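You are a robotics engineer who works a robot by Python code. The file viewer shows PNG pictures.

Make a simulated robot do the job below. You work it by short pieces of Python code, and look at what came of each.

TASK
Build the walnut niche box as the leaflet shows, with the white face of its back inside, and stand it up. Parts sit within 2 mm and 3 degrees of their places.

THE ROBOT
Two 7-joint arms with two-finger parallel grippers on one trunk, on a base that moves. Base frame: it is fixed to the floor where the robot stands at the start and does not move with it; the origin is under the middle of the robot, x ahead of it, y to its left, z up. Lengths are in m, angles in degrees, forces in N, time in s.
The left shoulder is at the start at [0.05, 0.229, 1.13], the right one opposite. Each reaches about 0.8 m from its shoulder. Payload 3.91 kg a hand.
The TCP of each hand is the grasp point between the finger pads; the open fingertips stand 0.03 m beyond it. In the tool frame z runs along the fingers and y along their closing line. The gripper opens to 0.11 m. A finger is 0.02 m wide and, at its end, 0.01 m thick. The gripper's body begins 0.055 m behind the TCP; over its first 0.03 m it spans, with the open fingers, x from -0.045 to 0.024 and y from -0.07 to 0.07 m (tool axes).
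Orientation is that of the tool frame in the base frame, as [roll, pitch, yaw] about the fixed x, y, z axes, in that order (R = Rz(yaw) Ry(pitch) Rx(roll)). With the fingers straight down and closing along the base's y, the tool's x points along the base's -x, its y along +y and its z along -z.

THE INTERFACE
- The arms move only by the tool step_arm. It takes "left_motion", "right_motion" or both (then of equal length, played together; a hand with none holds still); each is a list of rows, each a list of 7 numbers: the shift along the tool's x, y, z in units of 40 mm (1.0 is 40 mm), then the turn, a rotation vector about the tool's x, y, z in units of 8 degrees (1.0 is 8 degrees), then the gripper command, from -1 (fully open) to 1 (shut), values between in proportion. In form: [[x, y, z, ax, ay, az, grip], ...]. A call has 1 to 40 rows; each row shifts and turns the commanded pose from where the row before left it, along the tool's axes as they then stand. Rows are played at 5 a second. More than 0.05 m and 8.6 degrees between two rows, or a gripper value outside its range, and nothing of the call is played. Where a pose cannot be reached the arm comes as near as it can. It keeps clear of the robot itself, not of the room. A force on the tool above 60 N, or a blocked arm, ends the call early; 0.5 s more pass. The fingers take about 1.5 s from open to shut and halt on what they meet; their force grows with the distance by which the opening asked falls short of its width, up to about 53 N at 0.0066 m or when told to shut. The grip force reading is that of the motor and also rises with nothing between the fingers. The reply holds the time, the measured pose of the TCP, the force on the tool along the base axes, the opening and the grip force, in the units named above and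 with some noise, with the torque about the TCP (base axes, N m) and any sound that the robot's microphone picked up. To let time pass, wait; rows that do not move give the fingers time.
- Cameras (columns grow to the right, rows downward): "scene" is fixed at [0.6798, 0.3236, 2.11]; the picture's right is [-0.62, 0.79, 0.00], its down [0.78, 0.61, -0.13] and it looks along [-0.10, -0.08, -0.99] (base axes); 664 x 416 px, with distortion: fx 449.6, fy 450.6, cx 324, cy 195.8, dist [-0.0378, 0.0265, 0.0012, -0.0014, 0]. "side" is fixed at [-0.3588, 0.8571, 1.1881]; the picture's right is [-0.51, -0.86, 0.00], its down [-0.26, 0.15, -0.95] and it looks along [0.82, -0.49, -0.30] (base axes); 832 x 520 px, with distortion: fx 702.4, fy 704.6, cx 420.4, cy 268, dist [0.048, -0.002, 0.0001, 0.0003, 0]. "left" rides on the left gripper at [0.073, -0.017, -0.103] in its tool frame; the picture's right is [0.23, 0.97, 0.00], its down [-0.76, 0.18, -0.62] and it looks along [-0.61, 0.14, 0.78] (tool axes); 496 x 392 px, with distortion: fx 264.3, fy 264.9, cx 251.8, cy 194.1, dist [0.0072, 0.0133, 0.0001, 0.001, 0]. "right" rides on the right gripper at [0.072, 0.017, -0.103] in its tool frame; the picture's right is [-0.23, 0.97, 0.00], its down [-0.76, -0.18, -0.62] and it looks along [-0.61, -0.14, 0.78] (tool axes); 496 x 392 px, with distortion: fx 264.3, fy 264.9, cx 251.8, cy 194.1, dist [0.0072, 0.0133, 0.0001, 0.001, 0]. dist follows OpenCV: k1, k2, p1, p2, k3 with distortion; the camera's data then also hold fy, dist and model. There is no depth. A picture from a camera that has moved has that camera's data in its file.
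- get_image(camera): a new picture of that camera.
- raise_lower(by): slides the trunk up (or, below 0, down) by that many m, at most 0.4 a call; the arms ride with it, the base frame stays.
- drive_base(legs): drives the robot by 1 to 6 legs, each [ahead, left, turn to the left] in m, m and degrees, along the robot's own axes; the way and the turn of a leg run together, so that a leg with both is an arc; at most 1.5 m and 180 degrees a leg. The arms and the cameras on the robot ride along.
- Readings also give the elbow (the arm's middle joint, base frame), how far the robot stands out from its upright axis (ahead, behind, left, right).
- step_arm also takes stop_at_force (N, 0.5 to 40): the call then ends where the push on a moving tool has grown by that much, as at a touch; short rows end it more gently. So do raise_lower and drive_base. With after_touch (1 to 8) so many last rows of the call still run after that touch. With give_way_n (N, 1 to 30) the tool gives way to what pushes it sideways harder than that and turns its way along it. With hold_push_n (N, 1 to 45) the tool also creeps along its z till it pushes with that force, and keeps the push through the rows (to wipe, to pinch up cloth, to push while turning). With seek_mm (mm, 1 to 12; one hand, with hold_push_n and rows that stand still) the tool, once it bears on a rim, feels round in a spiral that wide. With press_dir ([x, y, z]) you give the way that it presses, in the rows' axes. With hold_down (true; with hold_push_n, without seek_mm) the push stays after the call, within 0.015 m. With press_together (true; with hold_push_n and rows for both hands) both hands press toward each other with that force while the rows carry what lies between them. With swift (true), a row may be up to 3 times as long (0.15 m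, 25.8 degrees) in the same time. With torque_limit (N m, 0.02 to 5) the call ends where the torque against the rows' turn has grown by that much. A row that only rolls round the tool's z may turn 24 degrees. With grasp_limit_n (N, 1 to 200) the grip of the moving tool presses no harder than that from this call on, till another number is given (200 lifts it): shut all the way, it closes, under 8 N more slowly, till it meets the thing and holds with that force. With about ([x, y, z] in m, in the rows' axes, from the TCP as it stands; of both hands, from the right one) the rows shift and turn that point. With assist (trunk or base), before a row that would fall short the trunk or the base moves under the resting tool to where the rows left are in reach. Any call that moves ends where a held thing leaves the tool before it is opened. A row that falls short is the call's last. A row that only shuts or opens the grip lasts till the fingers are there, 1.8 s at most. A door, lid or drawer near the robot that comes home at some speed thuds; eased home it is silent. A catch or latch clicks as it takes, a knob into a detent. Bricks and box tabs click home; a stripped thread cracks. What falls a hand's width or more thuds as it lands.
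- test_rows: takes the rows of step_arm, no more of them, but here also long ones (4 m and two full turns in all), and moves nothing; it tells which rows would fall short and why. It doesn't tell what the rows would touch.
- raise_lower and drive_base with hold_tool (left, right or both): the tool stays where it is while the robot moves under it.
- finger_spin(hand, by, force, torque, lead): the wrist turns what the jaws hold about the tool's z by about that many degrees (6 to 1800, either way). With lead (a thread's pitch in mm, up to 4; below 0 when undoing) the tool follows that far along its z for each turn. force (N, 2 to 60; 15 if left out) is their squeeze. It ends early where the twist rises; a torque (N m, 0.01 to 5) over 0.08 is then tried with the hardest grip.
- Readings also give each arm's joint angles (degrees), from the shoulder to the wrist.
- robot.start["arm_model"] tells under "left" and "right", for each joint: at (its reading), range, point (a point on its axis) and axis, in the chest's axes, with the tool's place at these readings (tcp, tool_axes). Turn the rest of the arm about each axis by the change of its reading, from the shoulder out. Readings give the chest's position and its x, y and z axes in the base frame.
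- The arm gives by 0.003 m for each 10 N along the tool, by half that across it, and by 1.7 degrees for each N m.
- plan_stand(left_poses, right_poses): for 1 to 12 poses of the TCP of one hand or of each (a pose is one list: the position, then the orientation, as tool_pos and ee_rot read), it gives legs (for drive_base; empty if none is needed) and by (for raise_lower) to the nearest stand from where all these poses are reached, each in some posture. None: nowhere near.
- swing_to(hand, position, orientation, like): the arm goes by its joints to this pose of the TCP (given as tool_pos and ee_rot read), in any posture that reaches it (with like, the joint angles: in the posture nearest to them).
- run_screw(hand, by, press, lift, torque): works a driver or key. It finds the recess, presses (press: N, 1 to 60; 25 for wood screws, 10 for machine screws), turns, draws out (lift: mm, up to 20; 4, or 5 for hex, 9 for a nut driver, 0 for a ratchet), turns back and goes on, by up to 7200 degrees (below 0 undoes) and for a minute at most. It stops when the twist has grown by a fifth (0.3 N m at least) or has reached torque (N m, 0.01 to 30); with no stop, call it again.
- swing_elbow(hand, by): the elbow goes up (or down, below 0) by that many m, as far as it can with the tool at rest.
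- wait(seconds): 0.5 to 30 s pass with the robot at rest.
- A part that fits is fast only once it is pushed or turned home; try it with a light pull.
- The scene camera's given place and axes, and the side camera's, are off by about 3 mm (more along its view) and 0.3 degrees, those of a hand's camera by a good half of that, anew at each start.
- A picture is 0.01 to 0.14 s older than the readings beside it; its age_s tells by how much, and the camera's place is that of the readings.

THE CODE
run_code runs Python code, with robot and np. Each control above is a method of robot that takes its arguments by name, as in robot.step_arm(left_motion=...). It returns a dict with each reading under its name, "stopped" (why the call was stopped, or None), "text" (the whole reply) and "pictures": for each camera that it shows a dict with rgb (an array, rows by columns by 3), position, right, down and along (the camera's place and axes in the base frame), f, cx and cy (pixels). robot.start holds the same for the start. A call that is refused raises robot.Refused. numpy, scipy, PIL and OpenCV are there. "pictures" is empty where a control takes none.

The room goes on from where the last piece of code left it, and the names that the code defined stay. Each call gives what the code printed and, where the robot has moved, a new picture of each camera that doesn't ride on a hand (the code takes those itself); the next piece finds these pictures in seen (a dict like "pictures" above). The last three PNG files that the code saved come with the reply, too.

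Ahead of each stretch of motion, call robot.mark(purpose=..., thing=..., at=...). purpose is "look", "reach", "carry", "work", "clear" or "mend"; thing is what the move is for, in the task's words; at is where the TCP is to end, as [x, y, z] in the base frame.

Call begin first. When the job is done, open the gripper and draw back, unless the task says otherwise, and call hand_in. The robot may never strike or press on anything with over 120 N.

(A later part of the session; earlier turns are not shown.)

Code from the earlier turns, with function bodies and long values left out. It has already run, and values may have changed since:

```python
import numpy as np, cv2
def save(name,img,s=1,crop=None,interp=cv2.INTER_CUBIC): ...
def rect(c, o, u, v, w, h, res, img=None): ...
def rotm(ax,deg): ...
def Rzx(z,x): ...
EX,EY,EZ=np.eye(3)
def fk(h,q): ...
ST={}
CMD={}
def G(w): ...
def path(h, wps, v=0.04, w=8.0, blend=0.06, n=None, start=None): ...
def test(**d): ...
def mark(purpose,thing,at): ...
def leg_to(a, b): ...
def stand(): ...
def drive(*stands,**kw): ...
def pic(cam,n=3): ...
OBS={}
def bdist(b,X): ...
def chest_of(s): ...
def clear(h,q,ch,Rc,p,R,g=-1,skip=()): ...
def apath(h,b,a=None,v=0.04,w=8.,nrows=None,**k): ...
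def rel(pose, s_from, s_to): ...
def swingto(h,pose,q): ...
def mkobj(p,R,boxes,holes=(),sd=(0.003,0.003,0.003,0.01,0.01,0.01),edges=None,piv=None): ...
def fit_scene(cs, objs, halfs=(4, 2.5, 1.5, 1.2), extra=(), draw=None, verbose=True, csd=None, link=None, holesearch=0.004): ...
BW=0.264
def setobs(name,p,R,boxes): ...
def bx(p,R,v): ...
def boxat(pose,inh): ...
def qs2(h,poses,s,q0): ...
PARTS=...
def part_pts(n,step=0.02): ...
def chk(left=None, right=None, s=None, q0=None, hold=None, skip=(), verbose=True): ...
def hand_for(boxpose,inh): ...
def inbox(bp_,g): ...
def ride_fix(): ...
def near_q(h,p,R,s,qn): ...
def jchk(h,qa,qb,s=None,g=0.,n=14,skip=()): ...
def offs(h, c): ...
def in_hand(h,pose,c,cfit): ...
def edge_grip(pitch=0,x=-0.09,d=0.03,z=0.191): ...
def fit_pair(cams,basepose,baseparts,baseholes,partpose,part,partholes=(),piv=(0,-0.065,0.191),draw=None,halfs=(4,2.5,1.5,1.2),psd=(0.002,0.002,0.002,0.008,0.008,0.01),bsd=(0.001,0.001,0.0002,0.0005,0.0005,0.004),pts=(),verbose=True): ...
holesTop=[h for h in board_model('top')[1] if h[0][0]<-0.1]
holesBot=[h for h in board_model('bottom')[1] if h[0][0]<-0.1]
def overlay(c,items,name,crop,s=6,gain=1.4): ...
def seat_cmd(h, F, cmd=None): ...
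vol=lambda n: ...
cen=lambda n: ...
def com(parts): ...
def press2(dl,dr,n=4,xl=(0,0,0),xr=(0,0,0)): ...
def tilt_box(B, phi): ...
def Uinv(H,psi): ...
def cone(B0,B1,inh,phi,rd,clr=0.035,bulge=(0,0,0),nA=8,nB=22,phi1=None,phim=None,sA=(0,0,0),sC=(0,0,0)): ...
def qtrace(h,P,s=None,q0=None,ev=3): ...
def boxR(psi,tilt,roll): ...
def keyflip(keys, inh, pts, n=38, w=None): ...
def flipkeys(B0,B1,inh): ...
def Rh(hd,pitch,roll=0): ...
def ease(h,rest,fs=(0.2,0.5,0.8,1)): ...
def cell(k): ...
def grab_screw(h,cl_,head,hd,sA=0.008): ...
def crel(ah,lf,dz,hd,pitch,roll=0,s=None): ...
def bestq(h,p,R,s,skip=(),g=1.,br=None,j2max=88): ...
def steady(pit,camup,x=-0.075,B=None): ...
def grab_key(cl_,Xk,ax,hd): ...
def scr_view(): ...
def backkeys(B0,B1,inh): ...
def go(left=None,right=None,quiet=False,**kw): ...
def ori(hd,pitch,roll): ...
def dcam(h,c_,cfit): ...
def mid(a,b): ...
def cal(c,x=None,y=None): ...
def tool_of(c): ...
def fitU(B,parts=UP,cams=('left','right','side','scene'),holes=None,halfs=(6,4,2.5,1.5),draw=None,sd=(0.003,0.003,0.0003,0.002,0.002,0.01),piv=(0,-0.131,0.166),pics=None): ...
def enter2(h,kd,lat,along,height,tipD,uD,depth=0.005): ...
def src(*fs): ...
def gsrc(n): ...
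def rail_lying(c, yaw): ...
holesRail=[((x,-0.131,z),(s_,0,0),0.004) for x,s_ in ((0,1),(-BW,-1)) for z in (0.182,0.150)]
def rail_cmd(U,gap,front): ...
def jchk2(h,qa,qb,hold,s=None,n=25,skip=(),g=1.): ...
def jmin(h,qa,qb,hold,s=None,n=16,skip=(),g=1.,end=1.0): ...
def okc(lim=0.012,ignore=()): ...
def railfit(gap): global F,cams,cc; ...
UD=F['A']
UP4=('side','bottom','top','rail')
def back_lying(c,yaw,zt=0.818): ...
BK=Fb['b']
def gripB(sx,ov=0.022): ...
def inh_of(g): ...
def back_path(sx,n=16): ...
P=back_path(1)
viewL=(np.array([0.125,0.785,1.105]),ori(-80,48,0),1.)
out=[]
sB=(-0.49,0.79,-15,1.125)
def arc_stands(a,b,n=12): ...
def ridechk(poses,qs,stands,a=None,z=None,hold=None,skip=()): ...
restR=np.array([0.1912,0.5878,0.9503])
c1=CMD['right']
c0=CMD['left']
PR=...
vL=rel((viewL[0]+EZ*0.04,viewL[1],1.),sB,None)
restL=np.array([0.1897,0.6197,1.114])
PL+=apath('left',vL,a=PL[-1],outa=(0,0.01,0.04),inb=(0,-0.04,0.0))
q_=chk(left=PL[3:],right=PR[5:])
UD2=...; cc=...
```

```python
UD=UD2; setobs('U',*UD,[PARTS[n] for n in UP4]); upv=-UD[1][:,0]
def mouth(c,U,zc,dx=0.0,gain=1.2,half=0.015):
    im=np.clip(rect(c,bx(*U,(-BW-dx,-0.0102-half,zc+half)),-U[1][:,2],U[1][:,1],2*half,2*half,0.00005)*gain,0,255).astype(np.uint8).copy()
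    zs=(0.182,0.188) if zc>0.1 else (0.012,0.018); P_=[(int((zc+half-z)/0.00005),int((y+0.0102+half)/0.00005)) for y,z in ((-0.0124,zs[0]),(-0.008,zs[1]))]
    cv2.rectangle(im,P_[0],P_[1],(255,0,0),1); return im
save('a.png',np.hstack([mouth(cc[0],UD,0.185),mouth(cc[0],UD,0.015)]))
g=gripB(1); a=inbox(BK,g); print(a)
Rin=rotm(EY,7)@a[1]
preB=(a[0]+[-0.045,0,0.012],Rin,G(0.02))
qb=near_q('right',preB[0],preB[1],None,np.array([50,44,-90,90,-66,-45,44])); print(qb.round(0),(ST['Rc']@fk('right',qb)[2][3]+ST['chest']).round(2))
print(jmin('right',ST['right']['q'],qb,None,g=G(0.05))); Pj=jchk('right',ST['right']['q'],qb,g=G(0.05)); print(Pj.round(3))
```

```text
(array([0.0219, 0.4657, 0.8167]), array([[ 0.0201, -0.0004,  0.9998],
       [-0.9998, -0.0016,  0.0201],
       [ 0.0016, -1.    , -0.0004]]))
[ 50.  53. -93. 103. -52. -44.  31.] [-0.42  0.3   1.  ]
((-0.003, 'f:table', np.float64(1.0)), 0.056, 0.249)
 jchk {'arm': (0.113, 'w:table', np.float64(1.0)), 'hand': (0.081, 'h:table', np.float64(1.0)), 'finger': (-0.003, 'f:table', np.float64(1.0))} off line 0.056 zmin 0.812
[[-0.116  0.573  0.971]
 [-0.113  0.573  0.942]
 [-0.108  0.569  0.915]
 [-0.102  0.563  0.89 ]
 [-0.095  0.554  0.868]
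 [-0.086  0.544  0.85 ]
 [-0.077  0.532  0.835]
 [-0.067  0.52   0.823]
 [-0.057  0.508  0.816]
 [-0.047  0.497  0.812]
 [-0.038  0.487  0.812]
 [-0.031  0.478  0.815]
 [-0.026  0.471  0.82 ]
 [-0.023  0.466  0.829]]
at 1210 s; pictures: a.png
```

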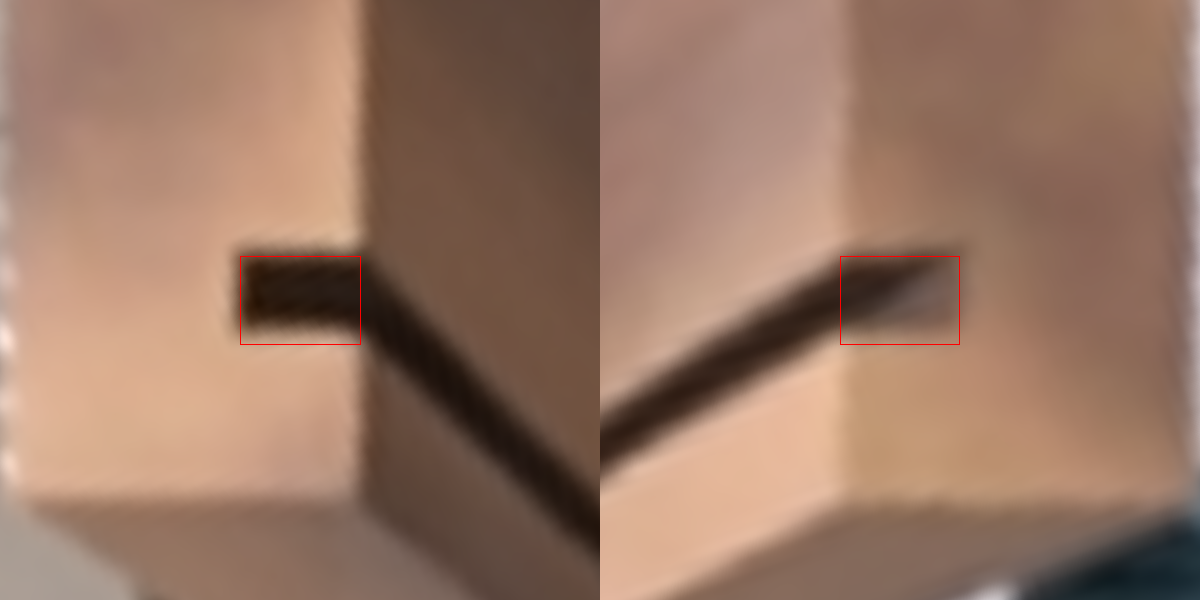

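```python
PARTS['back']=((-0.2695,-0.0123,0.0125),(0.0055,-0.0093,0.1875)); GY=-0.0108
BK=(BK[0]+BK[1][:,1]*0.0006,BK[1])
def gripB(sx=1,ov=0.02): return np.array([-0.2575,GY,0.0125+ov-0.03]),Rzx(EZ,EX*sx)
a=inbox(BK,gripB()); Rin=rotm(-a[1][:,0],7)@a[1]; print(a[0],Rin[:,2])
preB=(np.array([-0.055,a[0][1],0.838]),Rin,G(0.05))
qb=near_q('right',preB[0],preB[1],None,np.array([50,50,-90,100,-55,-45,34])); jm=jmin('right',ST['right']['q'],qb,None,g=G(0.05)); print(jm)
if jm[0][0]>0.015:
    swingto('right',preB,qb)
    cr=pic('right',6); save('a.png',cv2.resize(cr['rgb'],None,fx=2.5,fy=2.5,interpolation=cv2.INTER_CUBIC).clip(0,255))
```

```text
[0.0199 0.4667 0.8167] [ 0.9923  0.0197 -0.1223]
((0.029, 'f:table', np.float64(1.0)), 0.059, 0.24)
t 1213.4 stopped None chest [-0.4825  0.798   1.1233] head -16.1 {'stops so far': 2}
  right p [-0.0547  0.467   0.838 ] z [ 0.993  0.016 -0.117] x [ 0.016 -1.    -0.002] err mm [0.3 0.3 0. ] deg [ 0.2 -0.3 -0.2]
     F [-0.5  0.1  0.1] M [0.01 0.02 0.  ] w 0.0506 gf 0.1 q [ 44.  58. -88. 111. -53. -45.  28.] el [-0.444  0.287  0.993]
at 1213 s; pictures: scene, side, a.png
```

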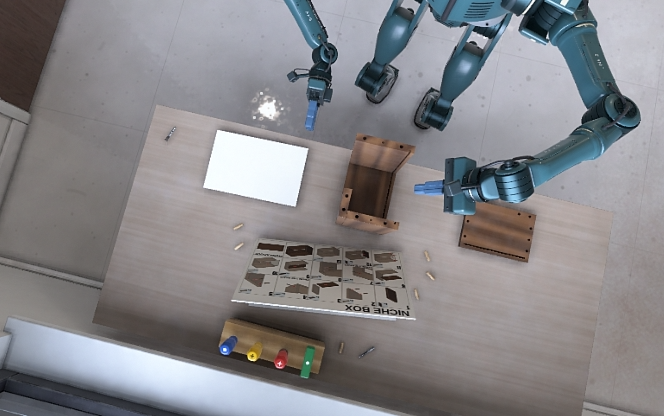

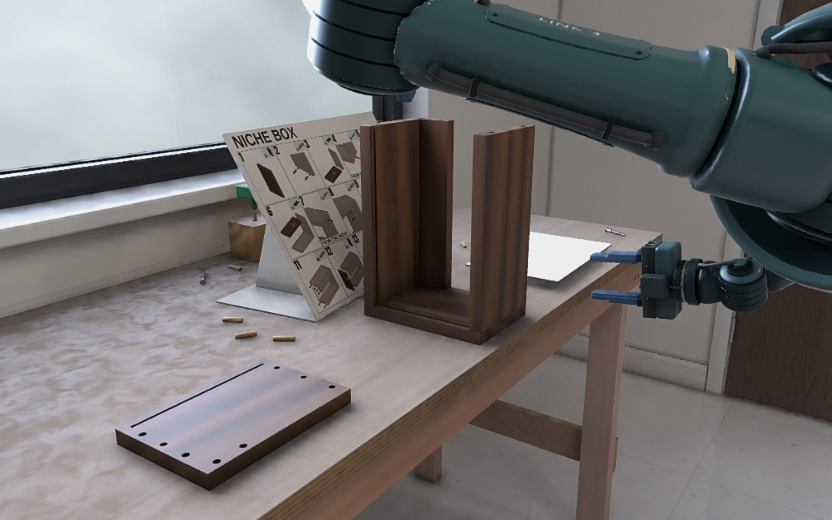

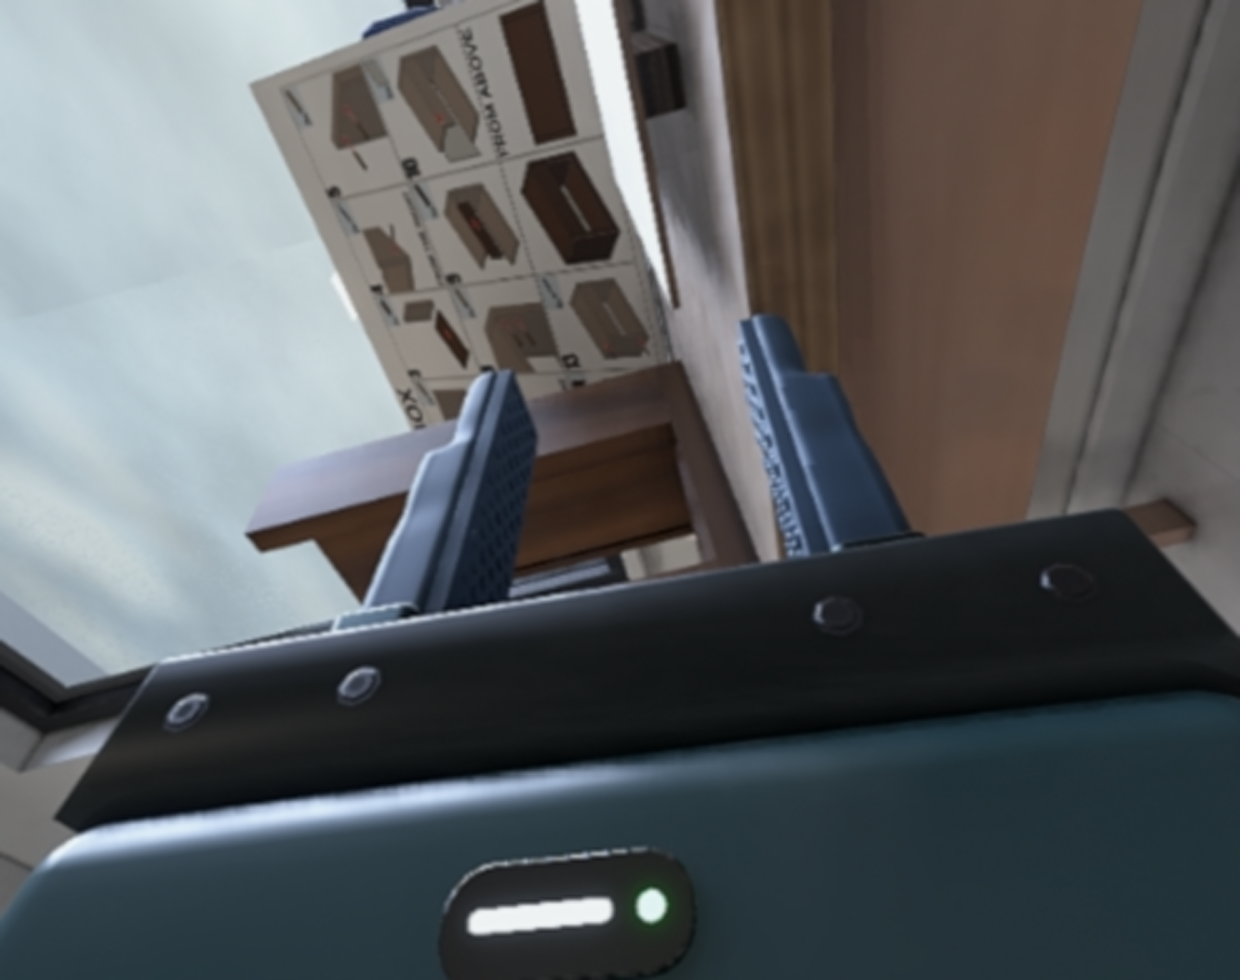

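```python
def edge_view(c,name='a.png'):
    c=cal(c); ims=[]
    for o,u in ((bx(*BK,(-0.2695,GY,0.0125)),-BK[1][:,0]),(np.array([0,0.479,0.8168]),EY)):
        o=o*[1,1,0]+EZ*0.83+u*0.02; im=np.clip(rect(c,o,-u,-EZ,0.12,0.04,0.0001)*1.6,0,255).astype(np.uint8).copy()
        for z in (0.8003,0.8153,0.8183): r_=int((0.83-z)/0.0001); [cv2.line(im,(x_,r_),(x_+30,r_),(255,0,0),1) for x_ in range(0,1200,150)]
        cv2.line(im,(200,60),(200,110),(255,0,0),1); ims.append(im)
    save(name,np.vstack(ims))
edge_view(cr); print(offs('right',cr), tool_of(cal(cr))[0], cal(cr)['position'])
```

```text
[-0.0003  0.0008  0.0002] [-0.0547  0.4659  0.8376] [-0.1621  0.3877  0.8333]
at 1213 s; pictures: a.png
```

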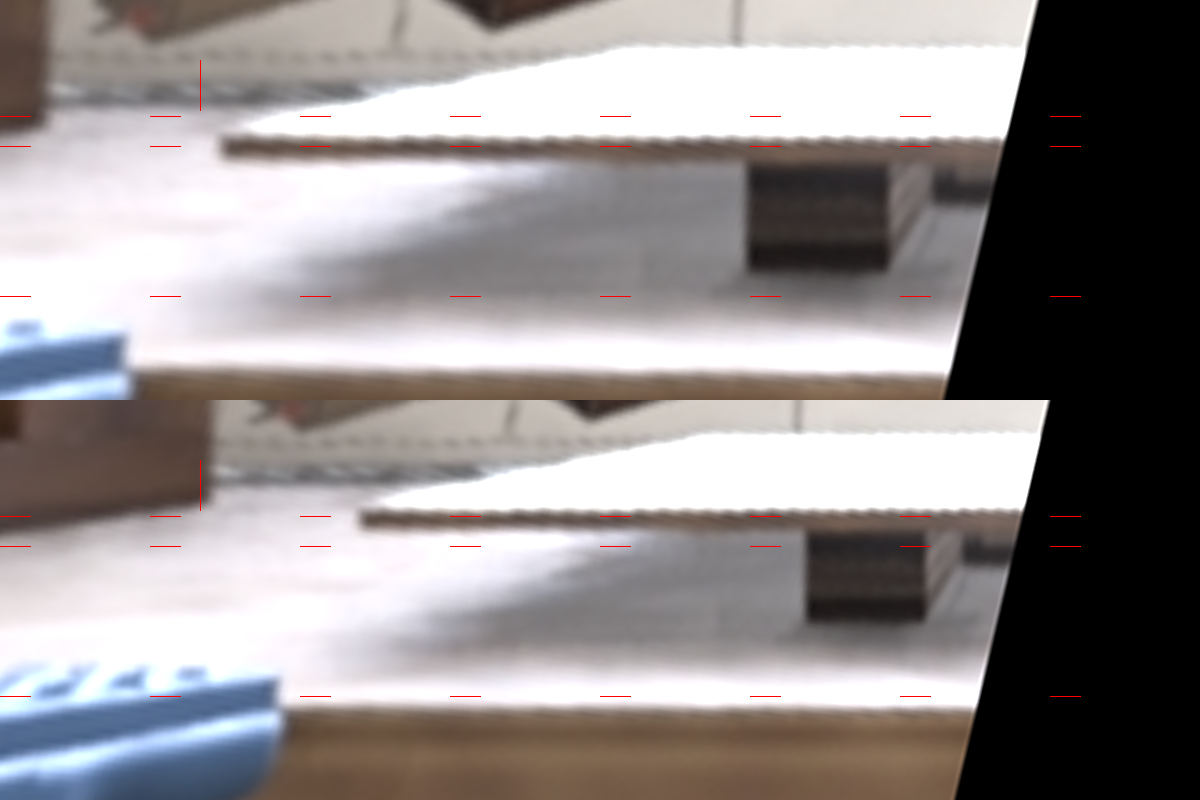

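```python
Rin=rotm(-a[1][:,0],8)@a[1]; yB=a[0][1]-0.002+0.0008
pe=(np.array([-0.007,yB-0.0005,0.8225]),Rin,G(0.012))
P=path('right',[(np.array([-0.035,yB-0.001,0.829]),Rin,G(0.014)),pe],v=0.014)
P=[(p,R_,G(0.012)) for p,R_,g_ in P]; P=[(CMD['right'][0]+[0.002,0,-0.001],CMD['right'][1],G(0.012))]+P
print(len(P),[p.round(3).tolist() for p,_,_ in P]); go(right=P+[P[-1]]*2)
cr=pic('right',6); c=cal(cr); tp,tR=tool_of(c); print(tp,offs('right',cr))
def fing_view(cr,name='a.png'):
    c=cal(cr); tp,tR=tool_of(c); w=cr['w']
    o=np.array([-0.02,tp[1]-0.01,0.845]); im=np.clip(rect(c,o,EX,-EZ,0.09,0.055,0.0001)*1.5,0,255).astype(np.uint8).copy()
    for sg in (1,-1):
        pts=np.array([tp+tR@[0.01,sg*(w/2+y),z] for y,z in ((0,-0.02),(0,0.03),(0.01,0.03),(0.01,0),(0.015,0),(0.015,-0.02))])
        cv2.polylines(im,[np.c_[(pts[:,0]-o[0])/0.0001,(o[2]-pts[:,2])/0.0001].astype(np.int32)],False,(255,255,0),1)
    for z in (0.8003,0.8153,0.8183): r_=int((0.845-z)/0.0001); [cv2.line(im,(x_,r_),(x_+20,r_),(255,0,0),1) for x_ in range(0,900,100)]
    save(name,im)
fing_view(cr,'b.png'); edge_view(cr)
```

```text
6 [[-0.053, 0.467, 0.837], [-0.049, 0.466, 0.835], [-0.038, 0.465, 0.83], [-0.026, 0.465, 0.827], [-0.013, 0.465, 0.824], [-0.007, 0.465, 0.822]]
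t 1215.1 stopped None chest [-0.4825  0.798   1.1233] head -16.1 {'left_mean force': [-0.1, 0.07, -0.17], 'right_mean force': [0.06, 0.48, 0.35], "right joints allow a turn about the tool's z of": [310.0, -230.0], 'stops so far': 2}
  right p [-0.007   0.4642  0.8232] z [ 0.991  0.017 -0.132] x [ 0.018 -1.     0.003] err mm [ 0.  -0.8  0.7] deg [-0.1 -0.4 -0.1]
     F [ 0.2 -0.3 -0.1] M [ 0.01 -0.05  0.01] w 0.0116 gf 0.1 q [ 46.  51. -86. 100. -51. -40.  27.] el [-0.415  0.302  0.979]
[-0.0072  0.4658  0.822 ] [ 0.0002 -0.0008 -0.0001]
at 1215 s; pictures: scene, side, b.png, a.png
```

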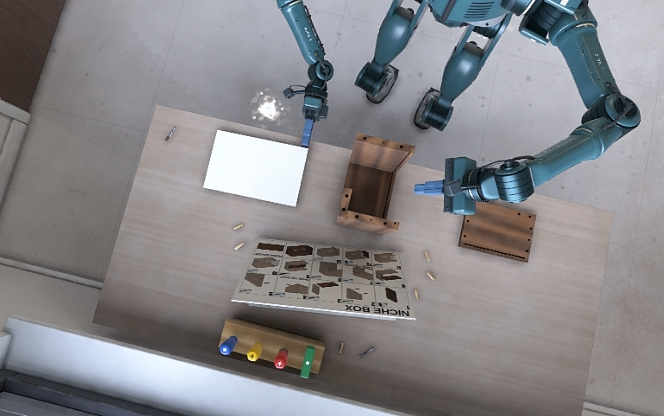

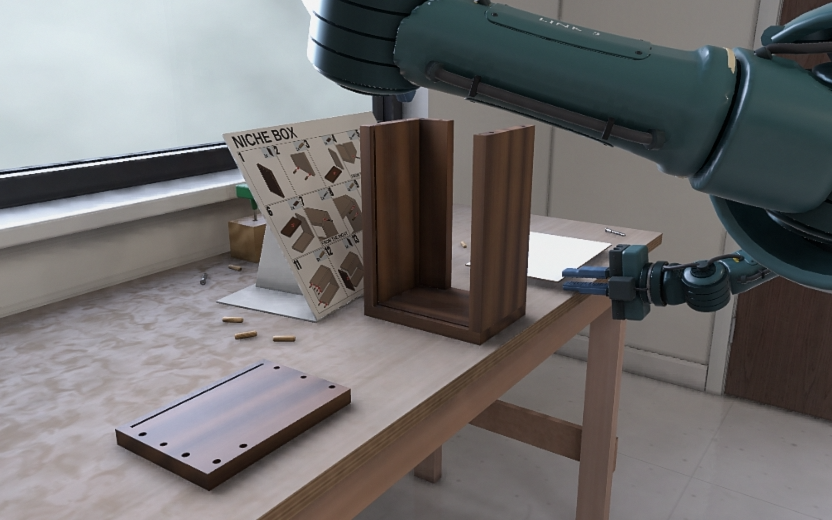

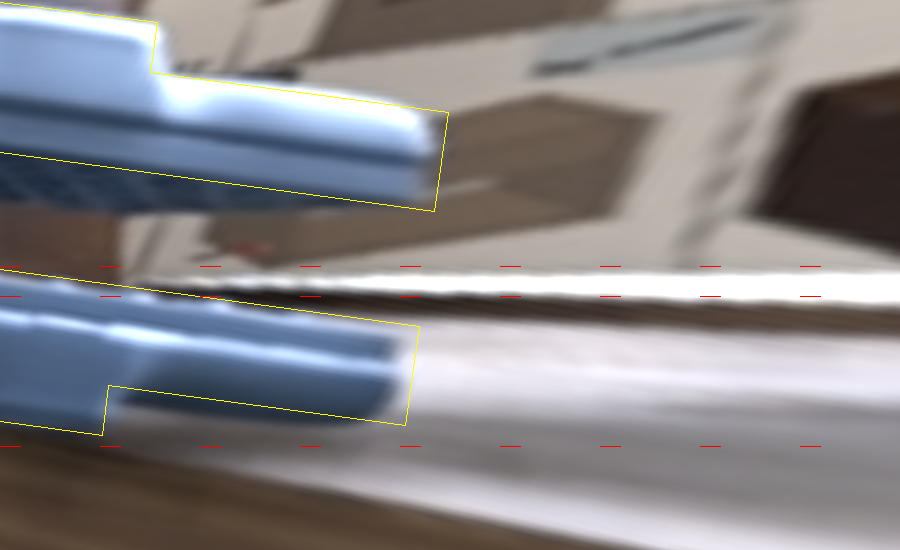

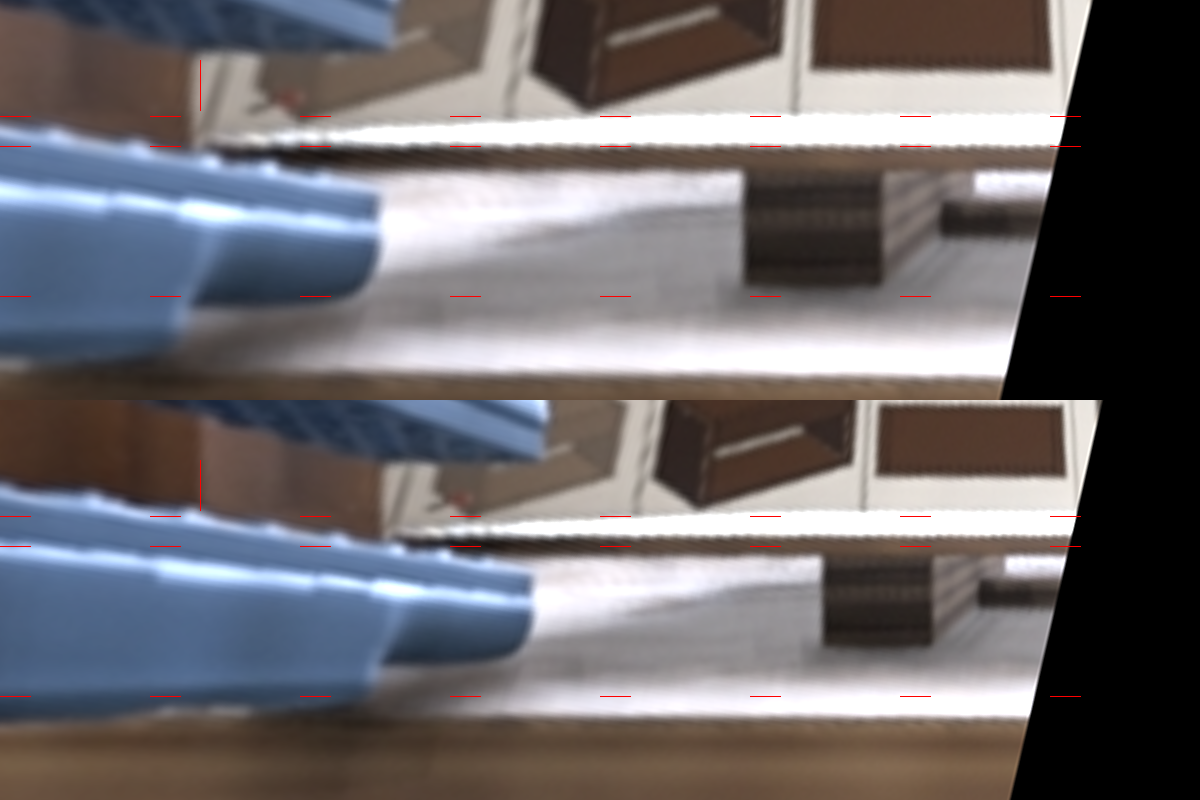

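```python
c0=CMD['right']; dx=a[1][:,2]*[1,1,0]
p1=c0[0]-EZ*0.0027
P=[(c0[0]-EZ*0.002+dx*0.001,Rin,c0[2]),(p1+dx*0.004,Rin,c0[2])]+[(p1+dx*d_,Rin,c0[2]) for d_ in (0.011,0.019,0.026,0.029,0.029,0.029)]
go(right=P); cr=pic('right',4); fing_view(cr,'b.png'); edge_view(cr)
```

```text
t 1217.2 stopped None chest [-0.4836  0.7978  1.1253] head -16.1 {'left_mean force': [-0.31, -0.28, -0.02], 'right_mean force': [-11.75, -6.08, 4.86], "right joints allow a turn about the tool's z of": [310.0, -230.0], 'stops so far': 2}
  right p [0.0248 0.4656 0.8207] z [ 0.99   0.025 -0.137] x [ 0.025 -1.    -0.   ] err mm [ 2.8 -0.   0.9] deg [ 0.1 -0.1  0.3]
     F [1.6 0.3 1.4] M [0.01 0.   0.04] w 0.0115 gf 0.0 q [ 49.  47. -86.  94. -51. -37.  29.] el [-0.391  0.312  0.974]
at 1217 s; pictures: scene, side, b.png, a.png
```

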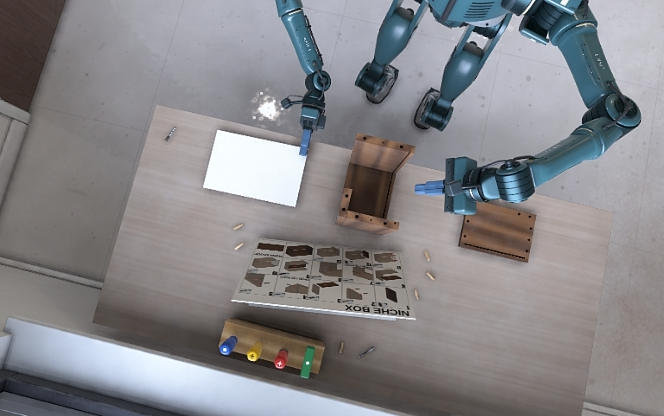

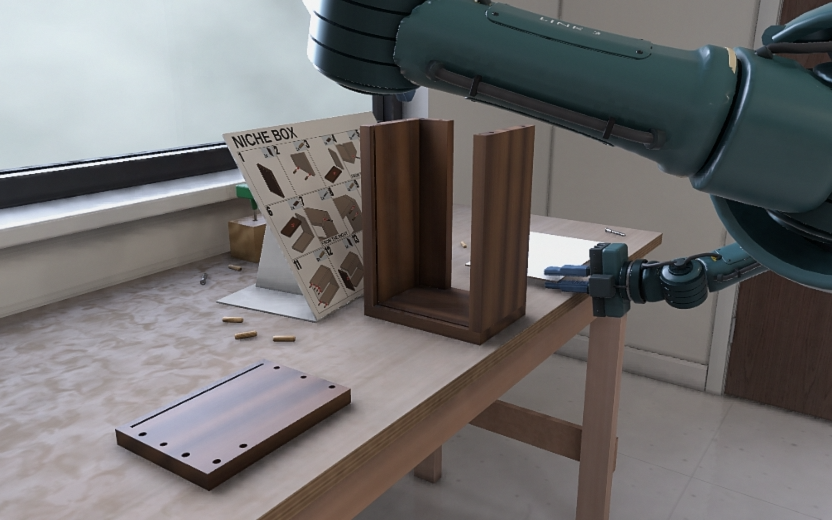

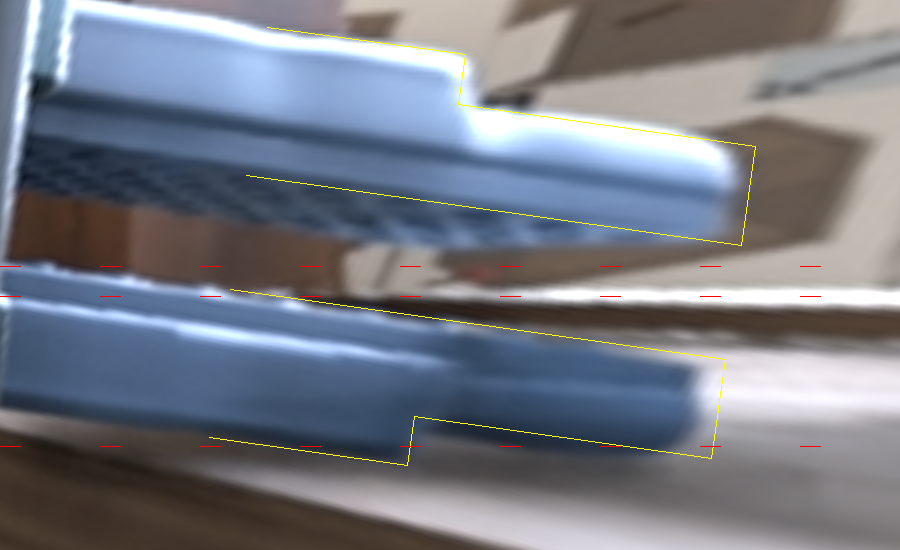

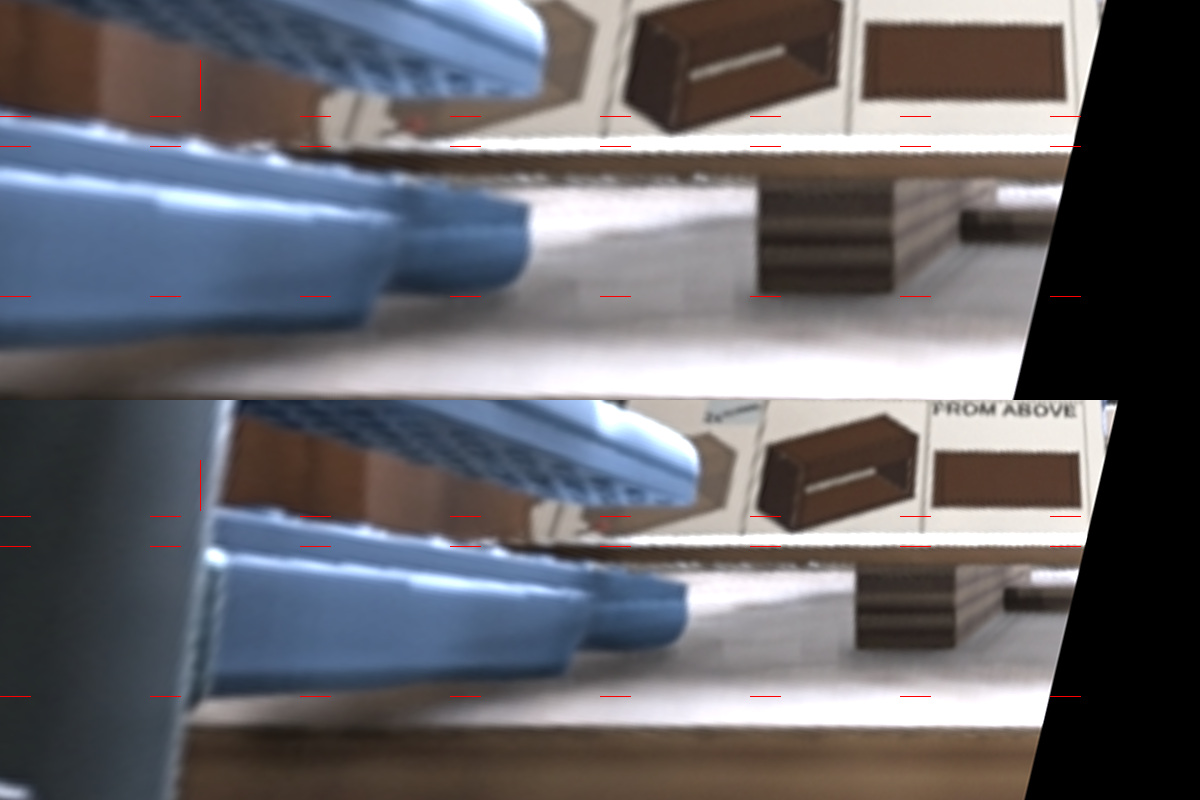

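```python
c0=CMD['right']; piv=c0[0]+Rin@np.array([0,0.006,0.006])
def lev(f_,up_): 
    Q=rotm(-a[1][:,0],-8*f_); return (piv+Q@(c0[0]-piv)+EZ*up_,Q@Rin)
P=[lev(0.1,0.0012)+(c0[2],),lev(0.5,0.0025)+(c0[2],),lev(1,0.003)+(c0[2],),lev(1,0.003)+(G(0.005),),lev(1,0.003)+(1.,),lev(1,0.005)+(1.,),lev(1,0.01)+(1.,)]
mark('carry','back',inbox(UD,gripB())[0]+upv*0.02); go(right=P+[P[-1]]*2)
cr=pic('right',5); cs=pic('scene',5); cd=pic('side',5); cl=pic('left',5)
inB=inh_of(gripB(1,0.023)); Bp=boxat((ST['right']['p'],ST['right']['R']),inB)
Fb,ccb=fit_scene([cr,cd,cs,cl],{'b':mkobj(*Bp,[PARTS['back']],piv=(-0.2575,GY,0.02),sd=(0.003,0.003,0.001,0.02,0.02,0.01))},halfs=(6,4,2.5,1.5),draw=['a.png','b.png','c.png'])
inB=in_hand('right',Fb['b'],cr,ccb[0]); print([bx(*inB,(x,GY,z)) for x in (-0.2695,0.0055) for z in (0.0125,0.1875)])
```

```text
t 1219.8 stopped None chest [-0.484   0.7977  1.1253] head -16.1 {'left_mean force': [0.07, -0.07, 0.09], 'right_mean force': [-0.03, -0.58, -1.09], "right joints allow a turn about the tool's z of": [330.0, -230.0], 'stops so far': 2}
  right p [0.0213 0.4658 0.8299] z [ 1.     0.02  -0.002] x [ 0.02  -1.    -0.005] err mm [0.2 0.2 0.9] deg [ 0.4  0.1 -0. ]
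     F [-0.3  0.1 -0.9] M [0.15 0.13 0.  ] w 0.0021 gf 53.1 q [ 45.  45. -84.  91. -65. -41.  39.] el [-0.396  0.32   0.962]
b moved [ 1.5 -1.1  0.9] [0.37 1.51 0.29] sd [0.7 0.8 0.5] [0.07 0.07 0.11]
 cams [('right', [-0.4, -0.0, -0.1]), ('side', [0.2, 0.3, -1.3]), ('scene', [1.0, -0.4, 0.5]), ('left', [-0.4, 0.2, 0.0])]
 fits [('right', 'b', 31, 0.8), ('side', 'b', 11, 0.7), ('scene', 'b', 30, 0.3), ('left', 'b', 12, 2.1)]
[array([-0.0109, -0.0022,  0.0095]), array([-0.0117,  0.0023,  0.1844]), array([ 0.2641, -0.0002,  0.0108]), array([0.2632, 0.0043, 0.1857])]
at 1220 s; pictures: scene, side, a.png, b.png, c.png
```

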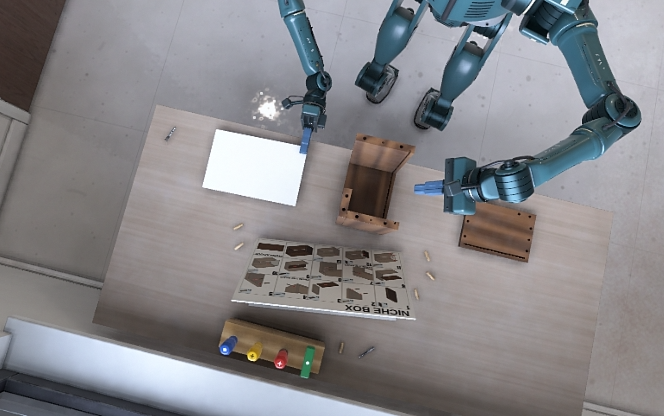

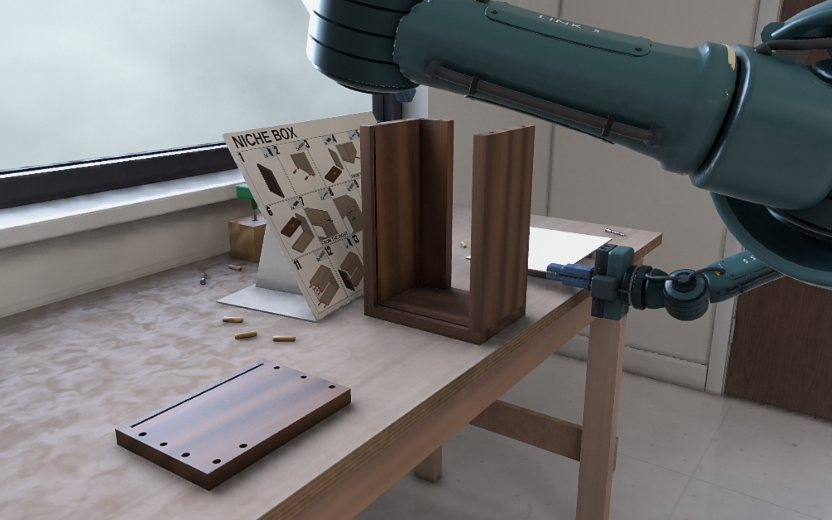

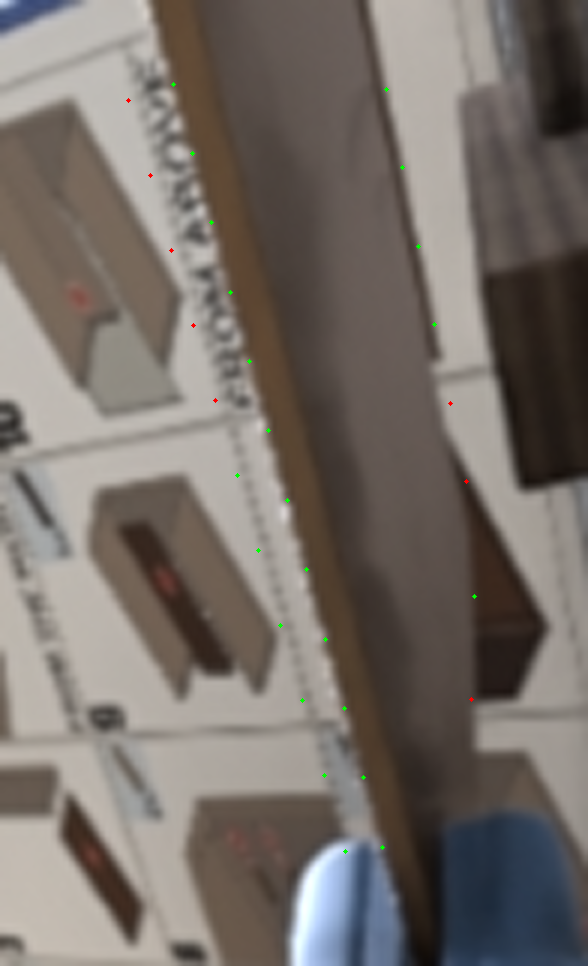

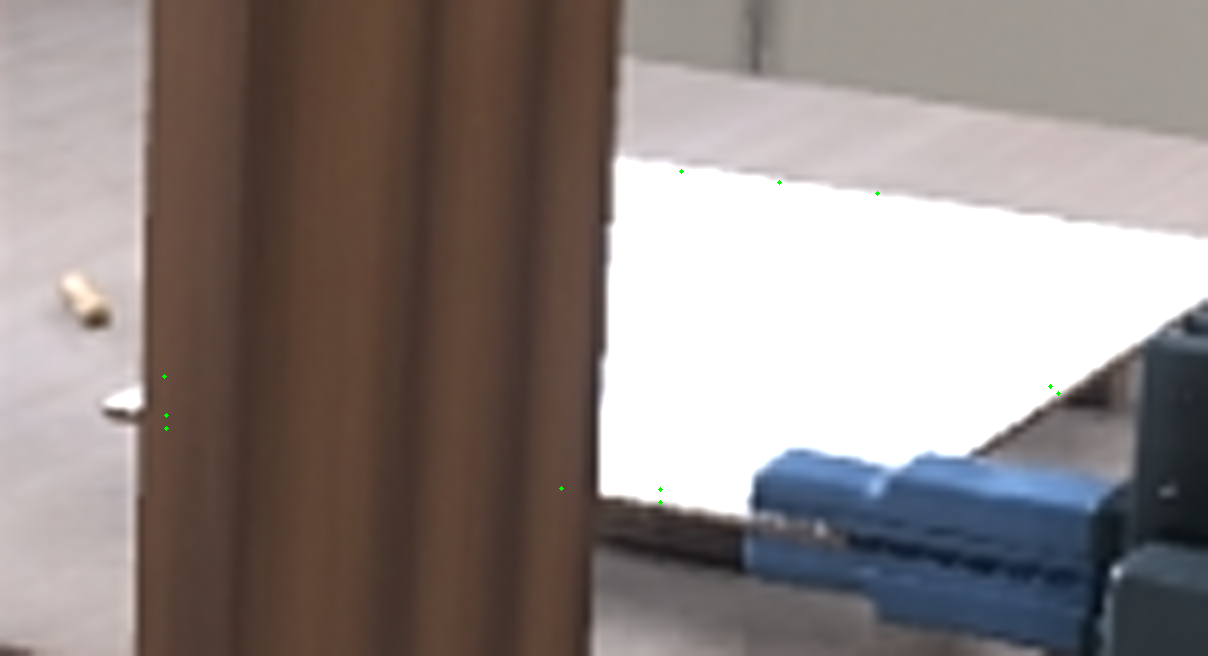

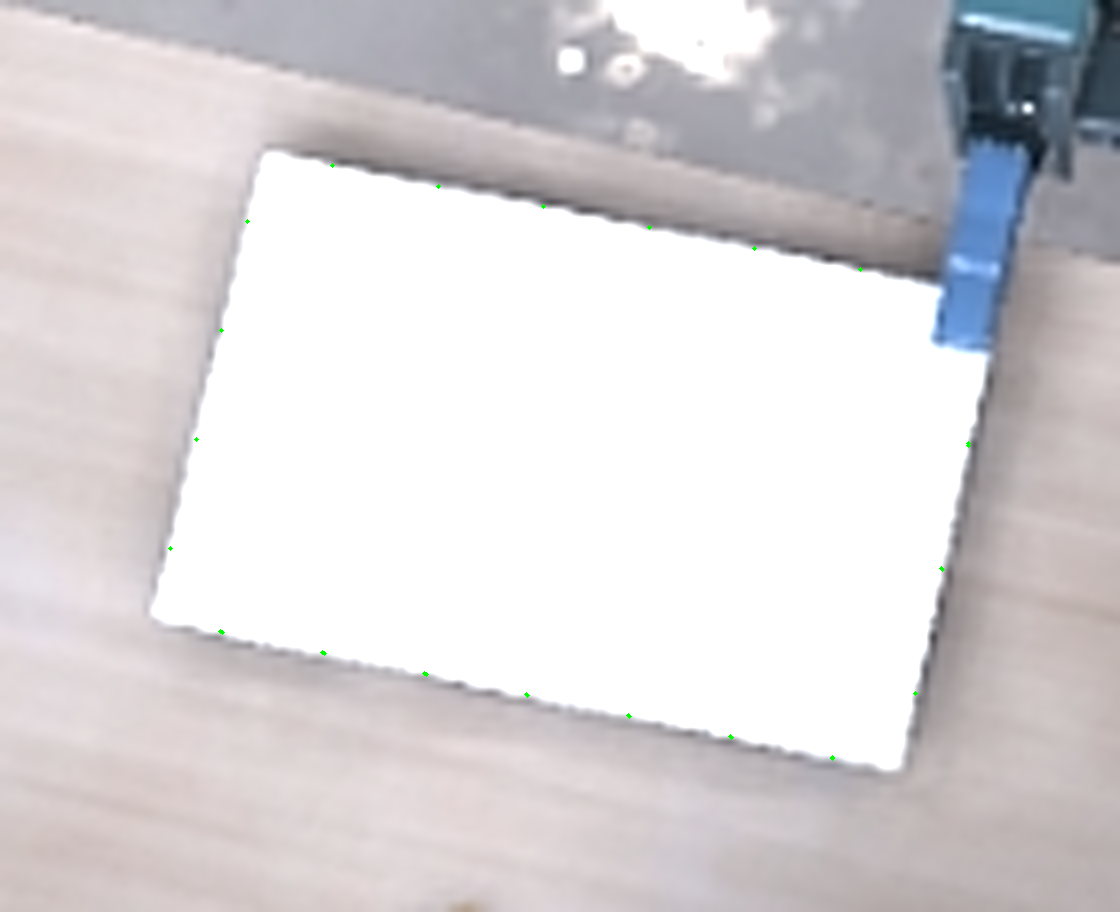

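```python
g=gripB(1,0.0205); g=(g[0]+[-0.001,0,0],g[1]); inB=inh_of(g); Q=rotm(EY,-0.25); inB=(Q@inB[0],Q@inB[1])
print([bx(*inB,(x,GY,z)).round(4) for x in (-0.2695,0.0055) for z in (0.0125,0.1875)])
FC=np.array([0.0055,GY,0.1875]); NC=np.array([0.0055,GY,0.0125])
def back_at(U,h,tilt,dz=0.,dy=0.,yaw=0.):
    # panel pose with its far lower corner h above the end faces, dz from its place across, far corner lower by tilt
    Rr=U[1]@rotm(EX,yaw)@rotm(EY,tilt); Xc=bx(*U,(-BW-h,GY+dy,0.1875+dz)); return Xc-Rr@FC,Rr
Bpre=back_at(UD,0.008,2.0,-0.003); print(bx(*Bpre,FC),bx(*Bpre,NC))
pre=hand_for(Bpre,inB)+(1.,); print(pre)
P=apath('right',pre,outa=(-0.01,-0.03,0.36),inb=(0,-0.15,0.085),f0=0.08,f1=0.85,n=16)
setobs('batten',np.zeros(3),np.eye(3),[((0.04,0.25,0.8),(0.2,0.435,0.8153))]); OBS.pop('back',None)
chk(right=P,hold=('right',inB,['back'])); test(right=P)
for i in range(0,len(P),2):
    b=boxat(P[i],inB); X=part_pts('back',0.01)@b[1].T+b[0]; print(i,P[i][0].round(3),bx(*b,FC).round(3),min((round(float(bdist(bb,X).min()),3),o) for o,bb in OBS.items()))
```

```text
[array([-0.011 ,  0.    ,  0.0095]), array([-0.0118,  0.    ,  0.1845]), array([0.264 , 0.    , 0.0107]), array([0.2632, 0.    , 0.1857])]
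[0.2102 0.7328 1.09  ] [0.0353 0.7325 1.0963]
(array([0.0354, 0.7329, 1.3605]), array([[-0.0407, -0.0023,  0.9992],
       [-0.0017,  1.    ,  0.0022],
       [-0.9992, -0.0016, -0.0407]]), 1.0)
  left n 19 err 0.0000 margin 46 jump 1 j2max 40 q [108.  40. -89.  73. -59.  69. -32.] el [-0.09  1.11  1.2 ]
  right n 19 err 0.0000 margin 24 jump 10 j2max 57 q [105.   3. -60.  91.  25. -83.  60.] el [-0.21  0.48  1.22]
   {'l-arm': (0.17, ('wrist', 'U1', 18)), 'l-hand': (0.121, ('hand', 'U1', 18)), 'l-finger': (0.082, ('finger', 'U2', 18)), 'r-arm': (0.074, ('wrist', 'table', 0)), 'r-hand': (0.034, ('hand', 'table', 0)), 'r-finger': (0.031, ('finger', 'batten', 0)), 'l-r': (0.088, ('hand', 'finger', 18)), 'load-table': (0.047, ('back', 'table', 0)), 'load-obs': (0.008, ('back', 'U2', 18)), 'load-trunk': (0.353, ('back', 18)), 'load-l': (0.018, ('back', 'finger', 18)), 'load-r': (0.094, ('back', 'wrist', 0))}
test(19 rows): every row is in reach
0 [0.021 0.464 0.849] [0.212 0.205 0.849] (0.032, 'batten')
2 [0.019 0.462 0.928] [0.21  0.203 0.916] (0.101, 'batten')
4 [0.019 0.466 1.008] [0.209 0.211 0.956] (0.123, 'U3')
6 [0.019 0.476 1.086] [0.208 0.233 0.989] (0.113, 'U3')
8 [0.021 0.494 1.164] [0.207 0.274 1.02 ] (0.128, 'U3')
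10 [0.023 0.521 1.238] [0.207 0.336 1.049] (0.164, 'U3')
12 [0.027 0.56  1.307] [0.208 0.427 1.076] (0.147, 'U3')
14 [0.031 0.612 1.356] [0.208 0.545 1.096] (0.059, 'U3')
16 [0.034 0.676 1.376] [0.209 0.673 1.106] (0.023, 'U2')
18 [0.035 0.733 1.36 ] [0.21  0.733 1.09 ] (0.008, 'U2')
at 1220 s; pictures: scene, side
```

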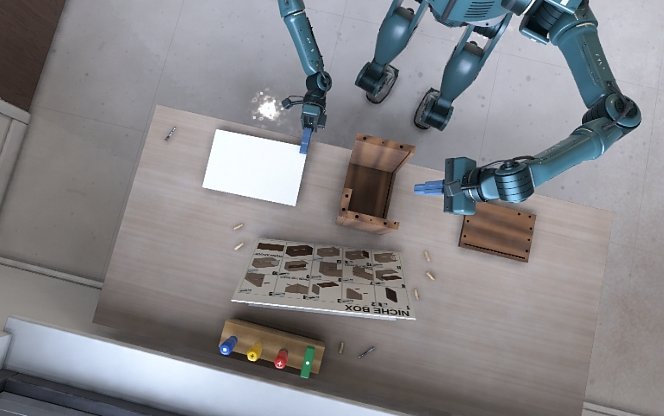

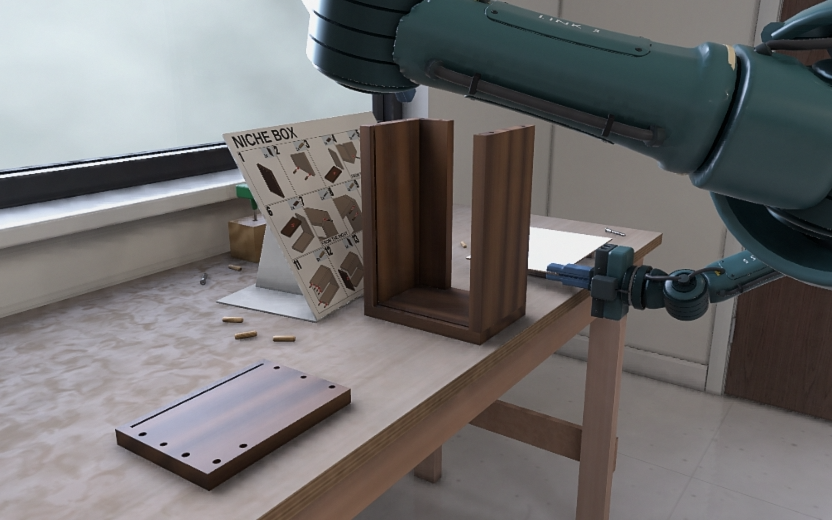

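```python
Bpre=back_at(UD,0.012,2.0,-0.003); pre=hand_for(Bpre,inB)+(1.,)
P=apath('right',pre,outa=(-0.01,-0.03,0.36),inb=(0,-0.15,0.08),f0=0.08,f1=0.85,n=16,v=0.033)
go(right=P+[P[-1]]*2)
cl=pic('left',6); cd=pic('side',5); cs=pic('scene',5); cr=pic('right',4)
save('a.png',cv2.resize(cl['rgb'],None,fx=2.5,fy=2.5,interpolation=cv2.INTER_CUBIC).clip(0,255)); save('b.png',cv2.resize(cr['rgb'],None,fx=2,fy=2,interpolation=cv2.INTER_CUBIC).clip(0,255))
```

```text
t 1225.2 stopped None chest [-0.484   0.7978  1.1256] head -16.1 {'left_mean force': [-0.08, 0.26, -0.03], 'right_mean force': [-0.2, 0.21, -1.3], "right joints allow a turn about the tool's z of": [150.0, -280.0], 'stops so far': 2}
  right p [0.0359 0.7353 1.3653] z [ 0.999  0.004 -0.038] x [-0.038 -0.006 -0.999] err mm [0.4 2.4 0.8] deg [-0.2 -0.2  0.1]
     F [ 0.2  0.  -1.1] M [0.01 0.12 0.03] w 0.002 gf 53.5 q [105.   3. -59.  91.  25. -83.  59.] el [-0.212  0.483  1.217]
at 1225 s; pictures: scene, side, a.png, b.png
```

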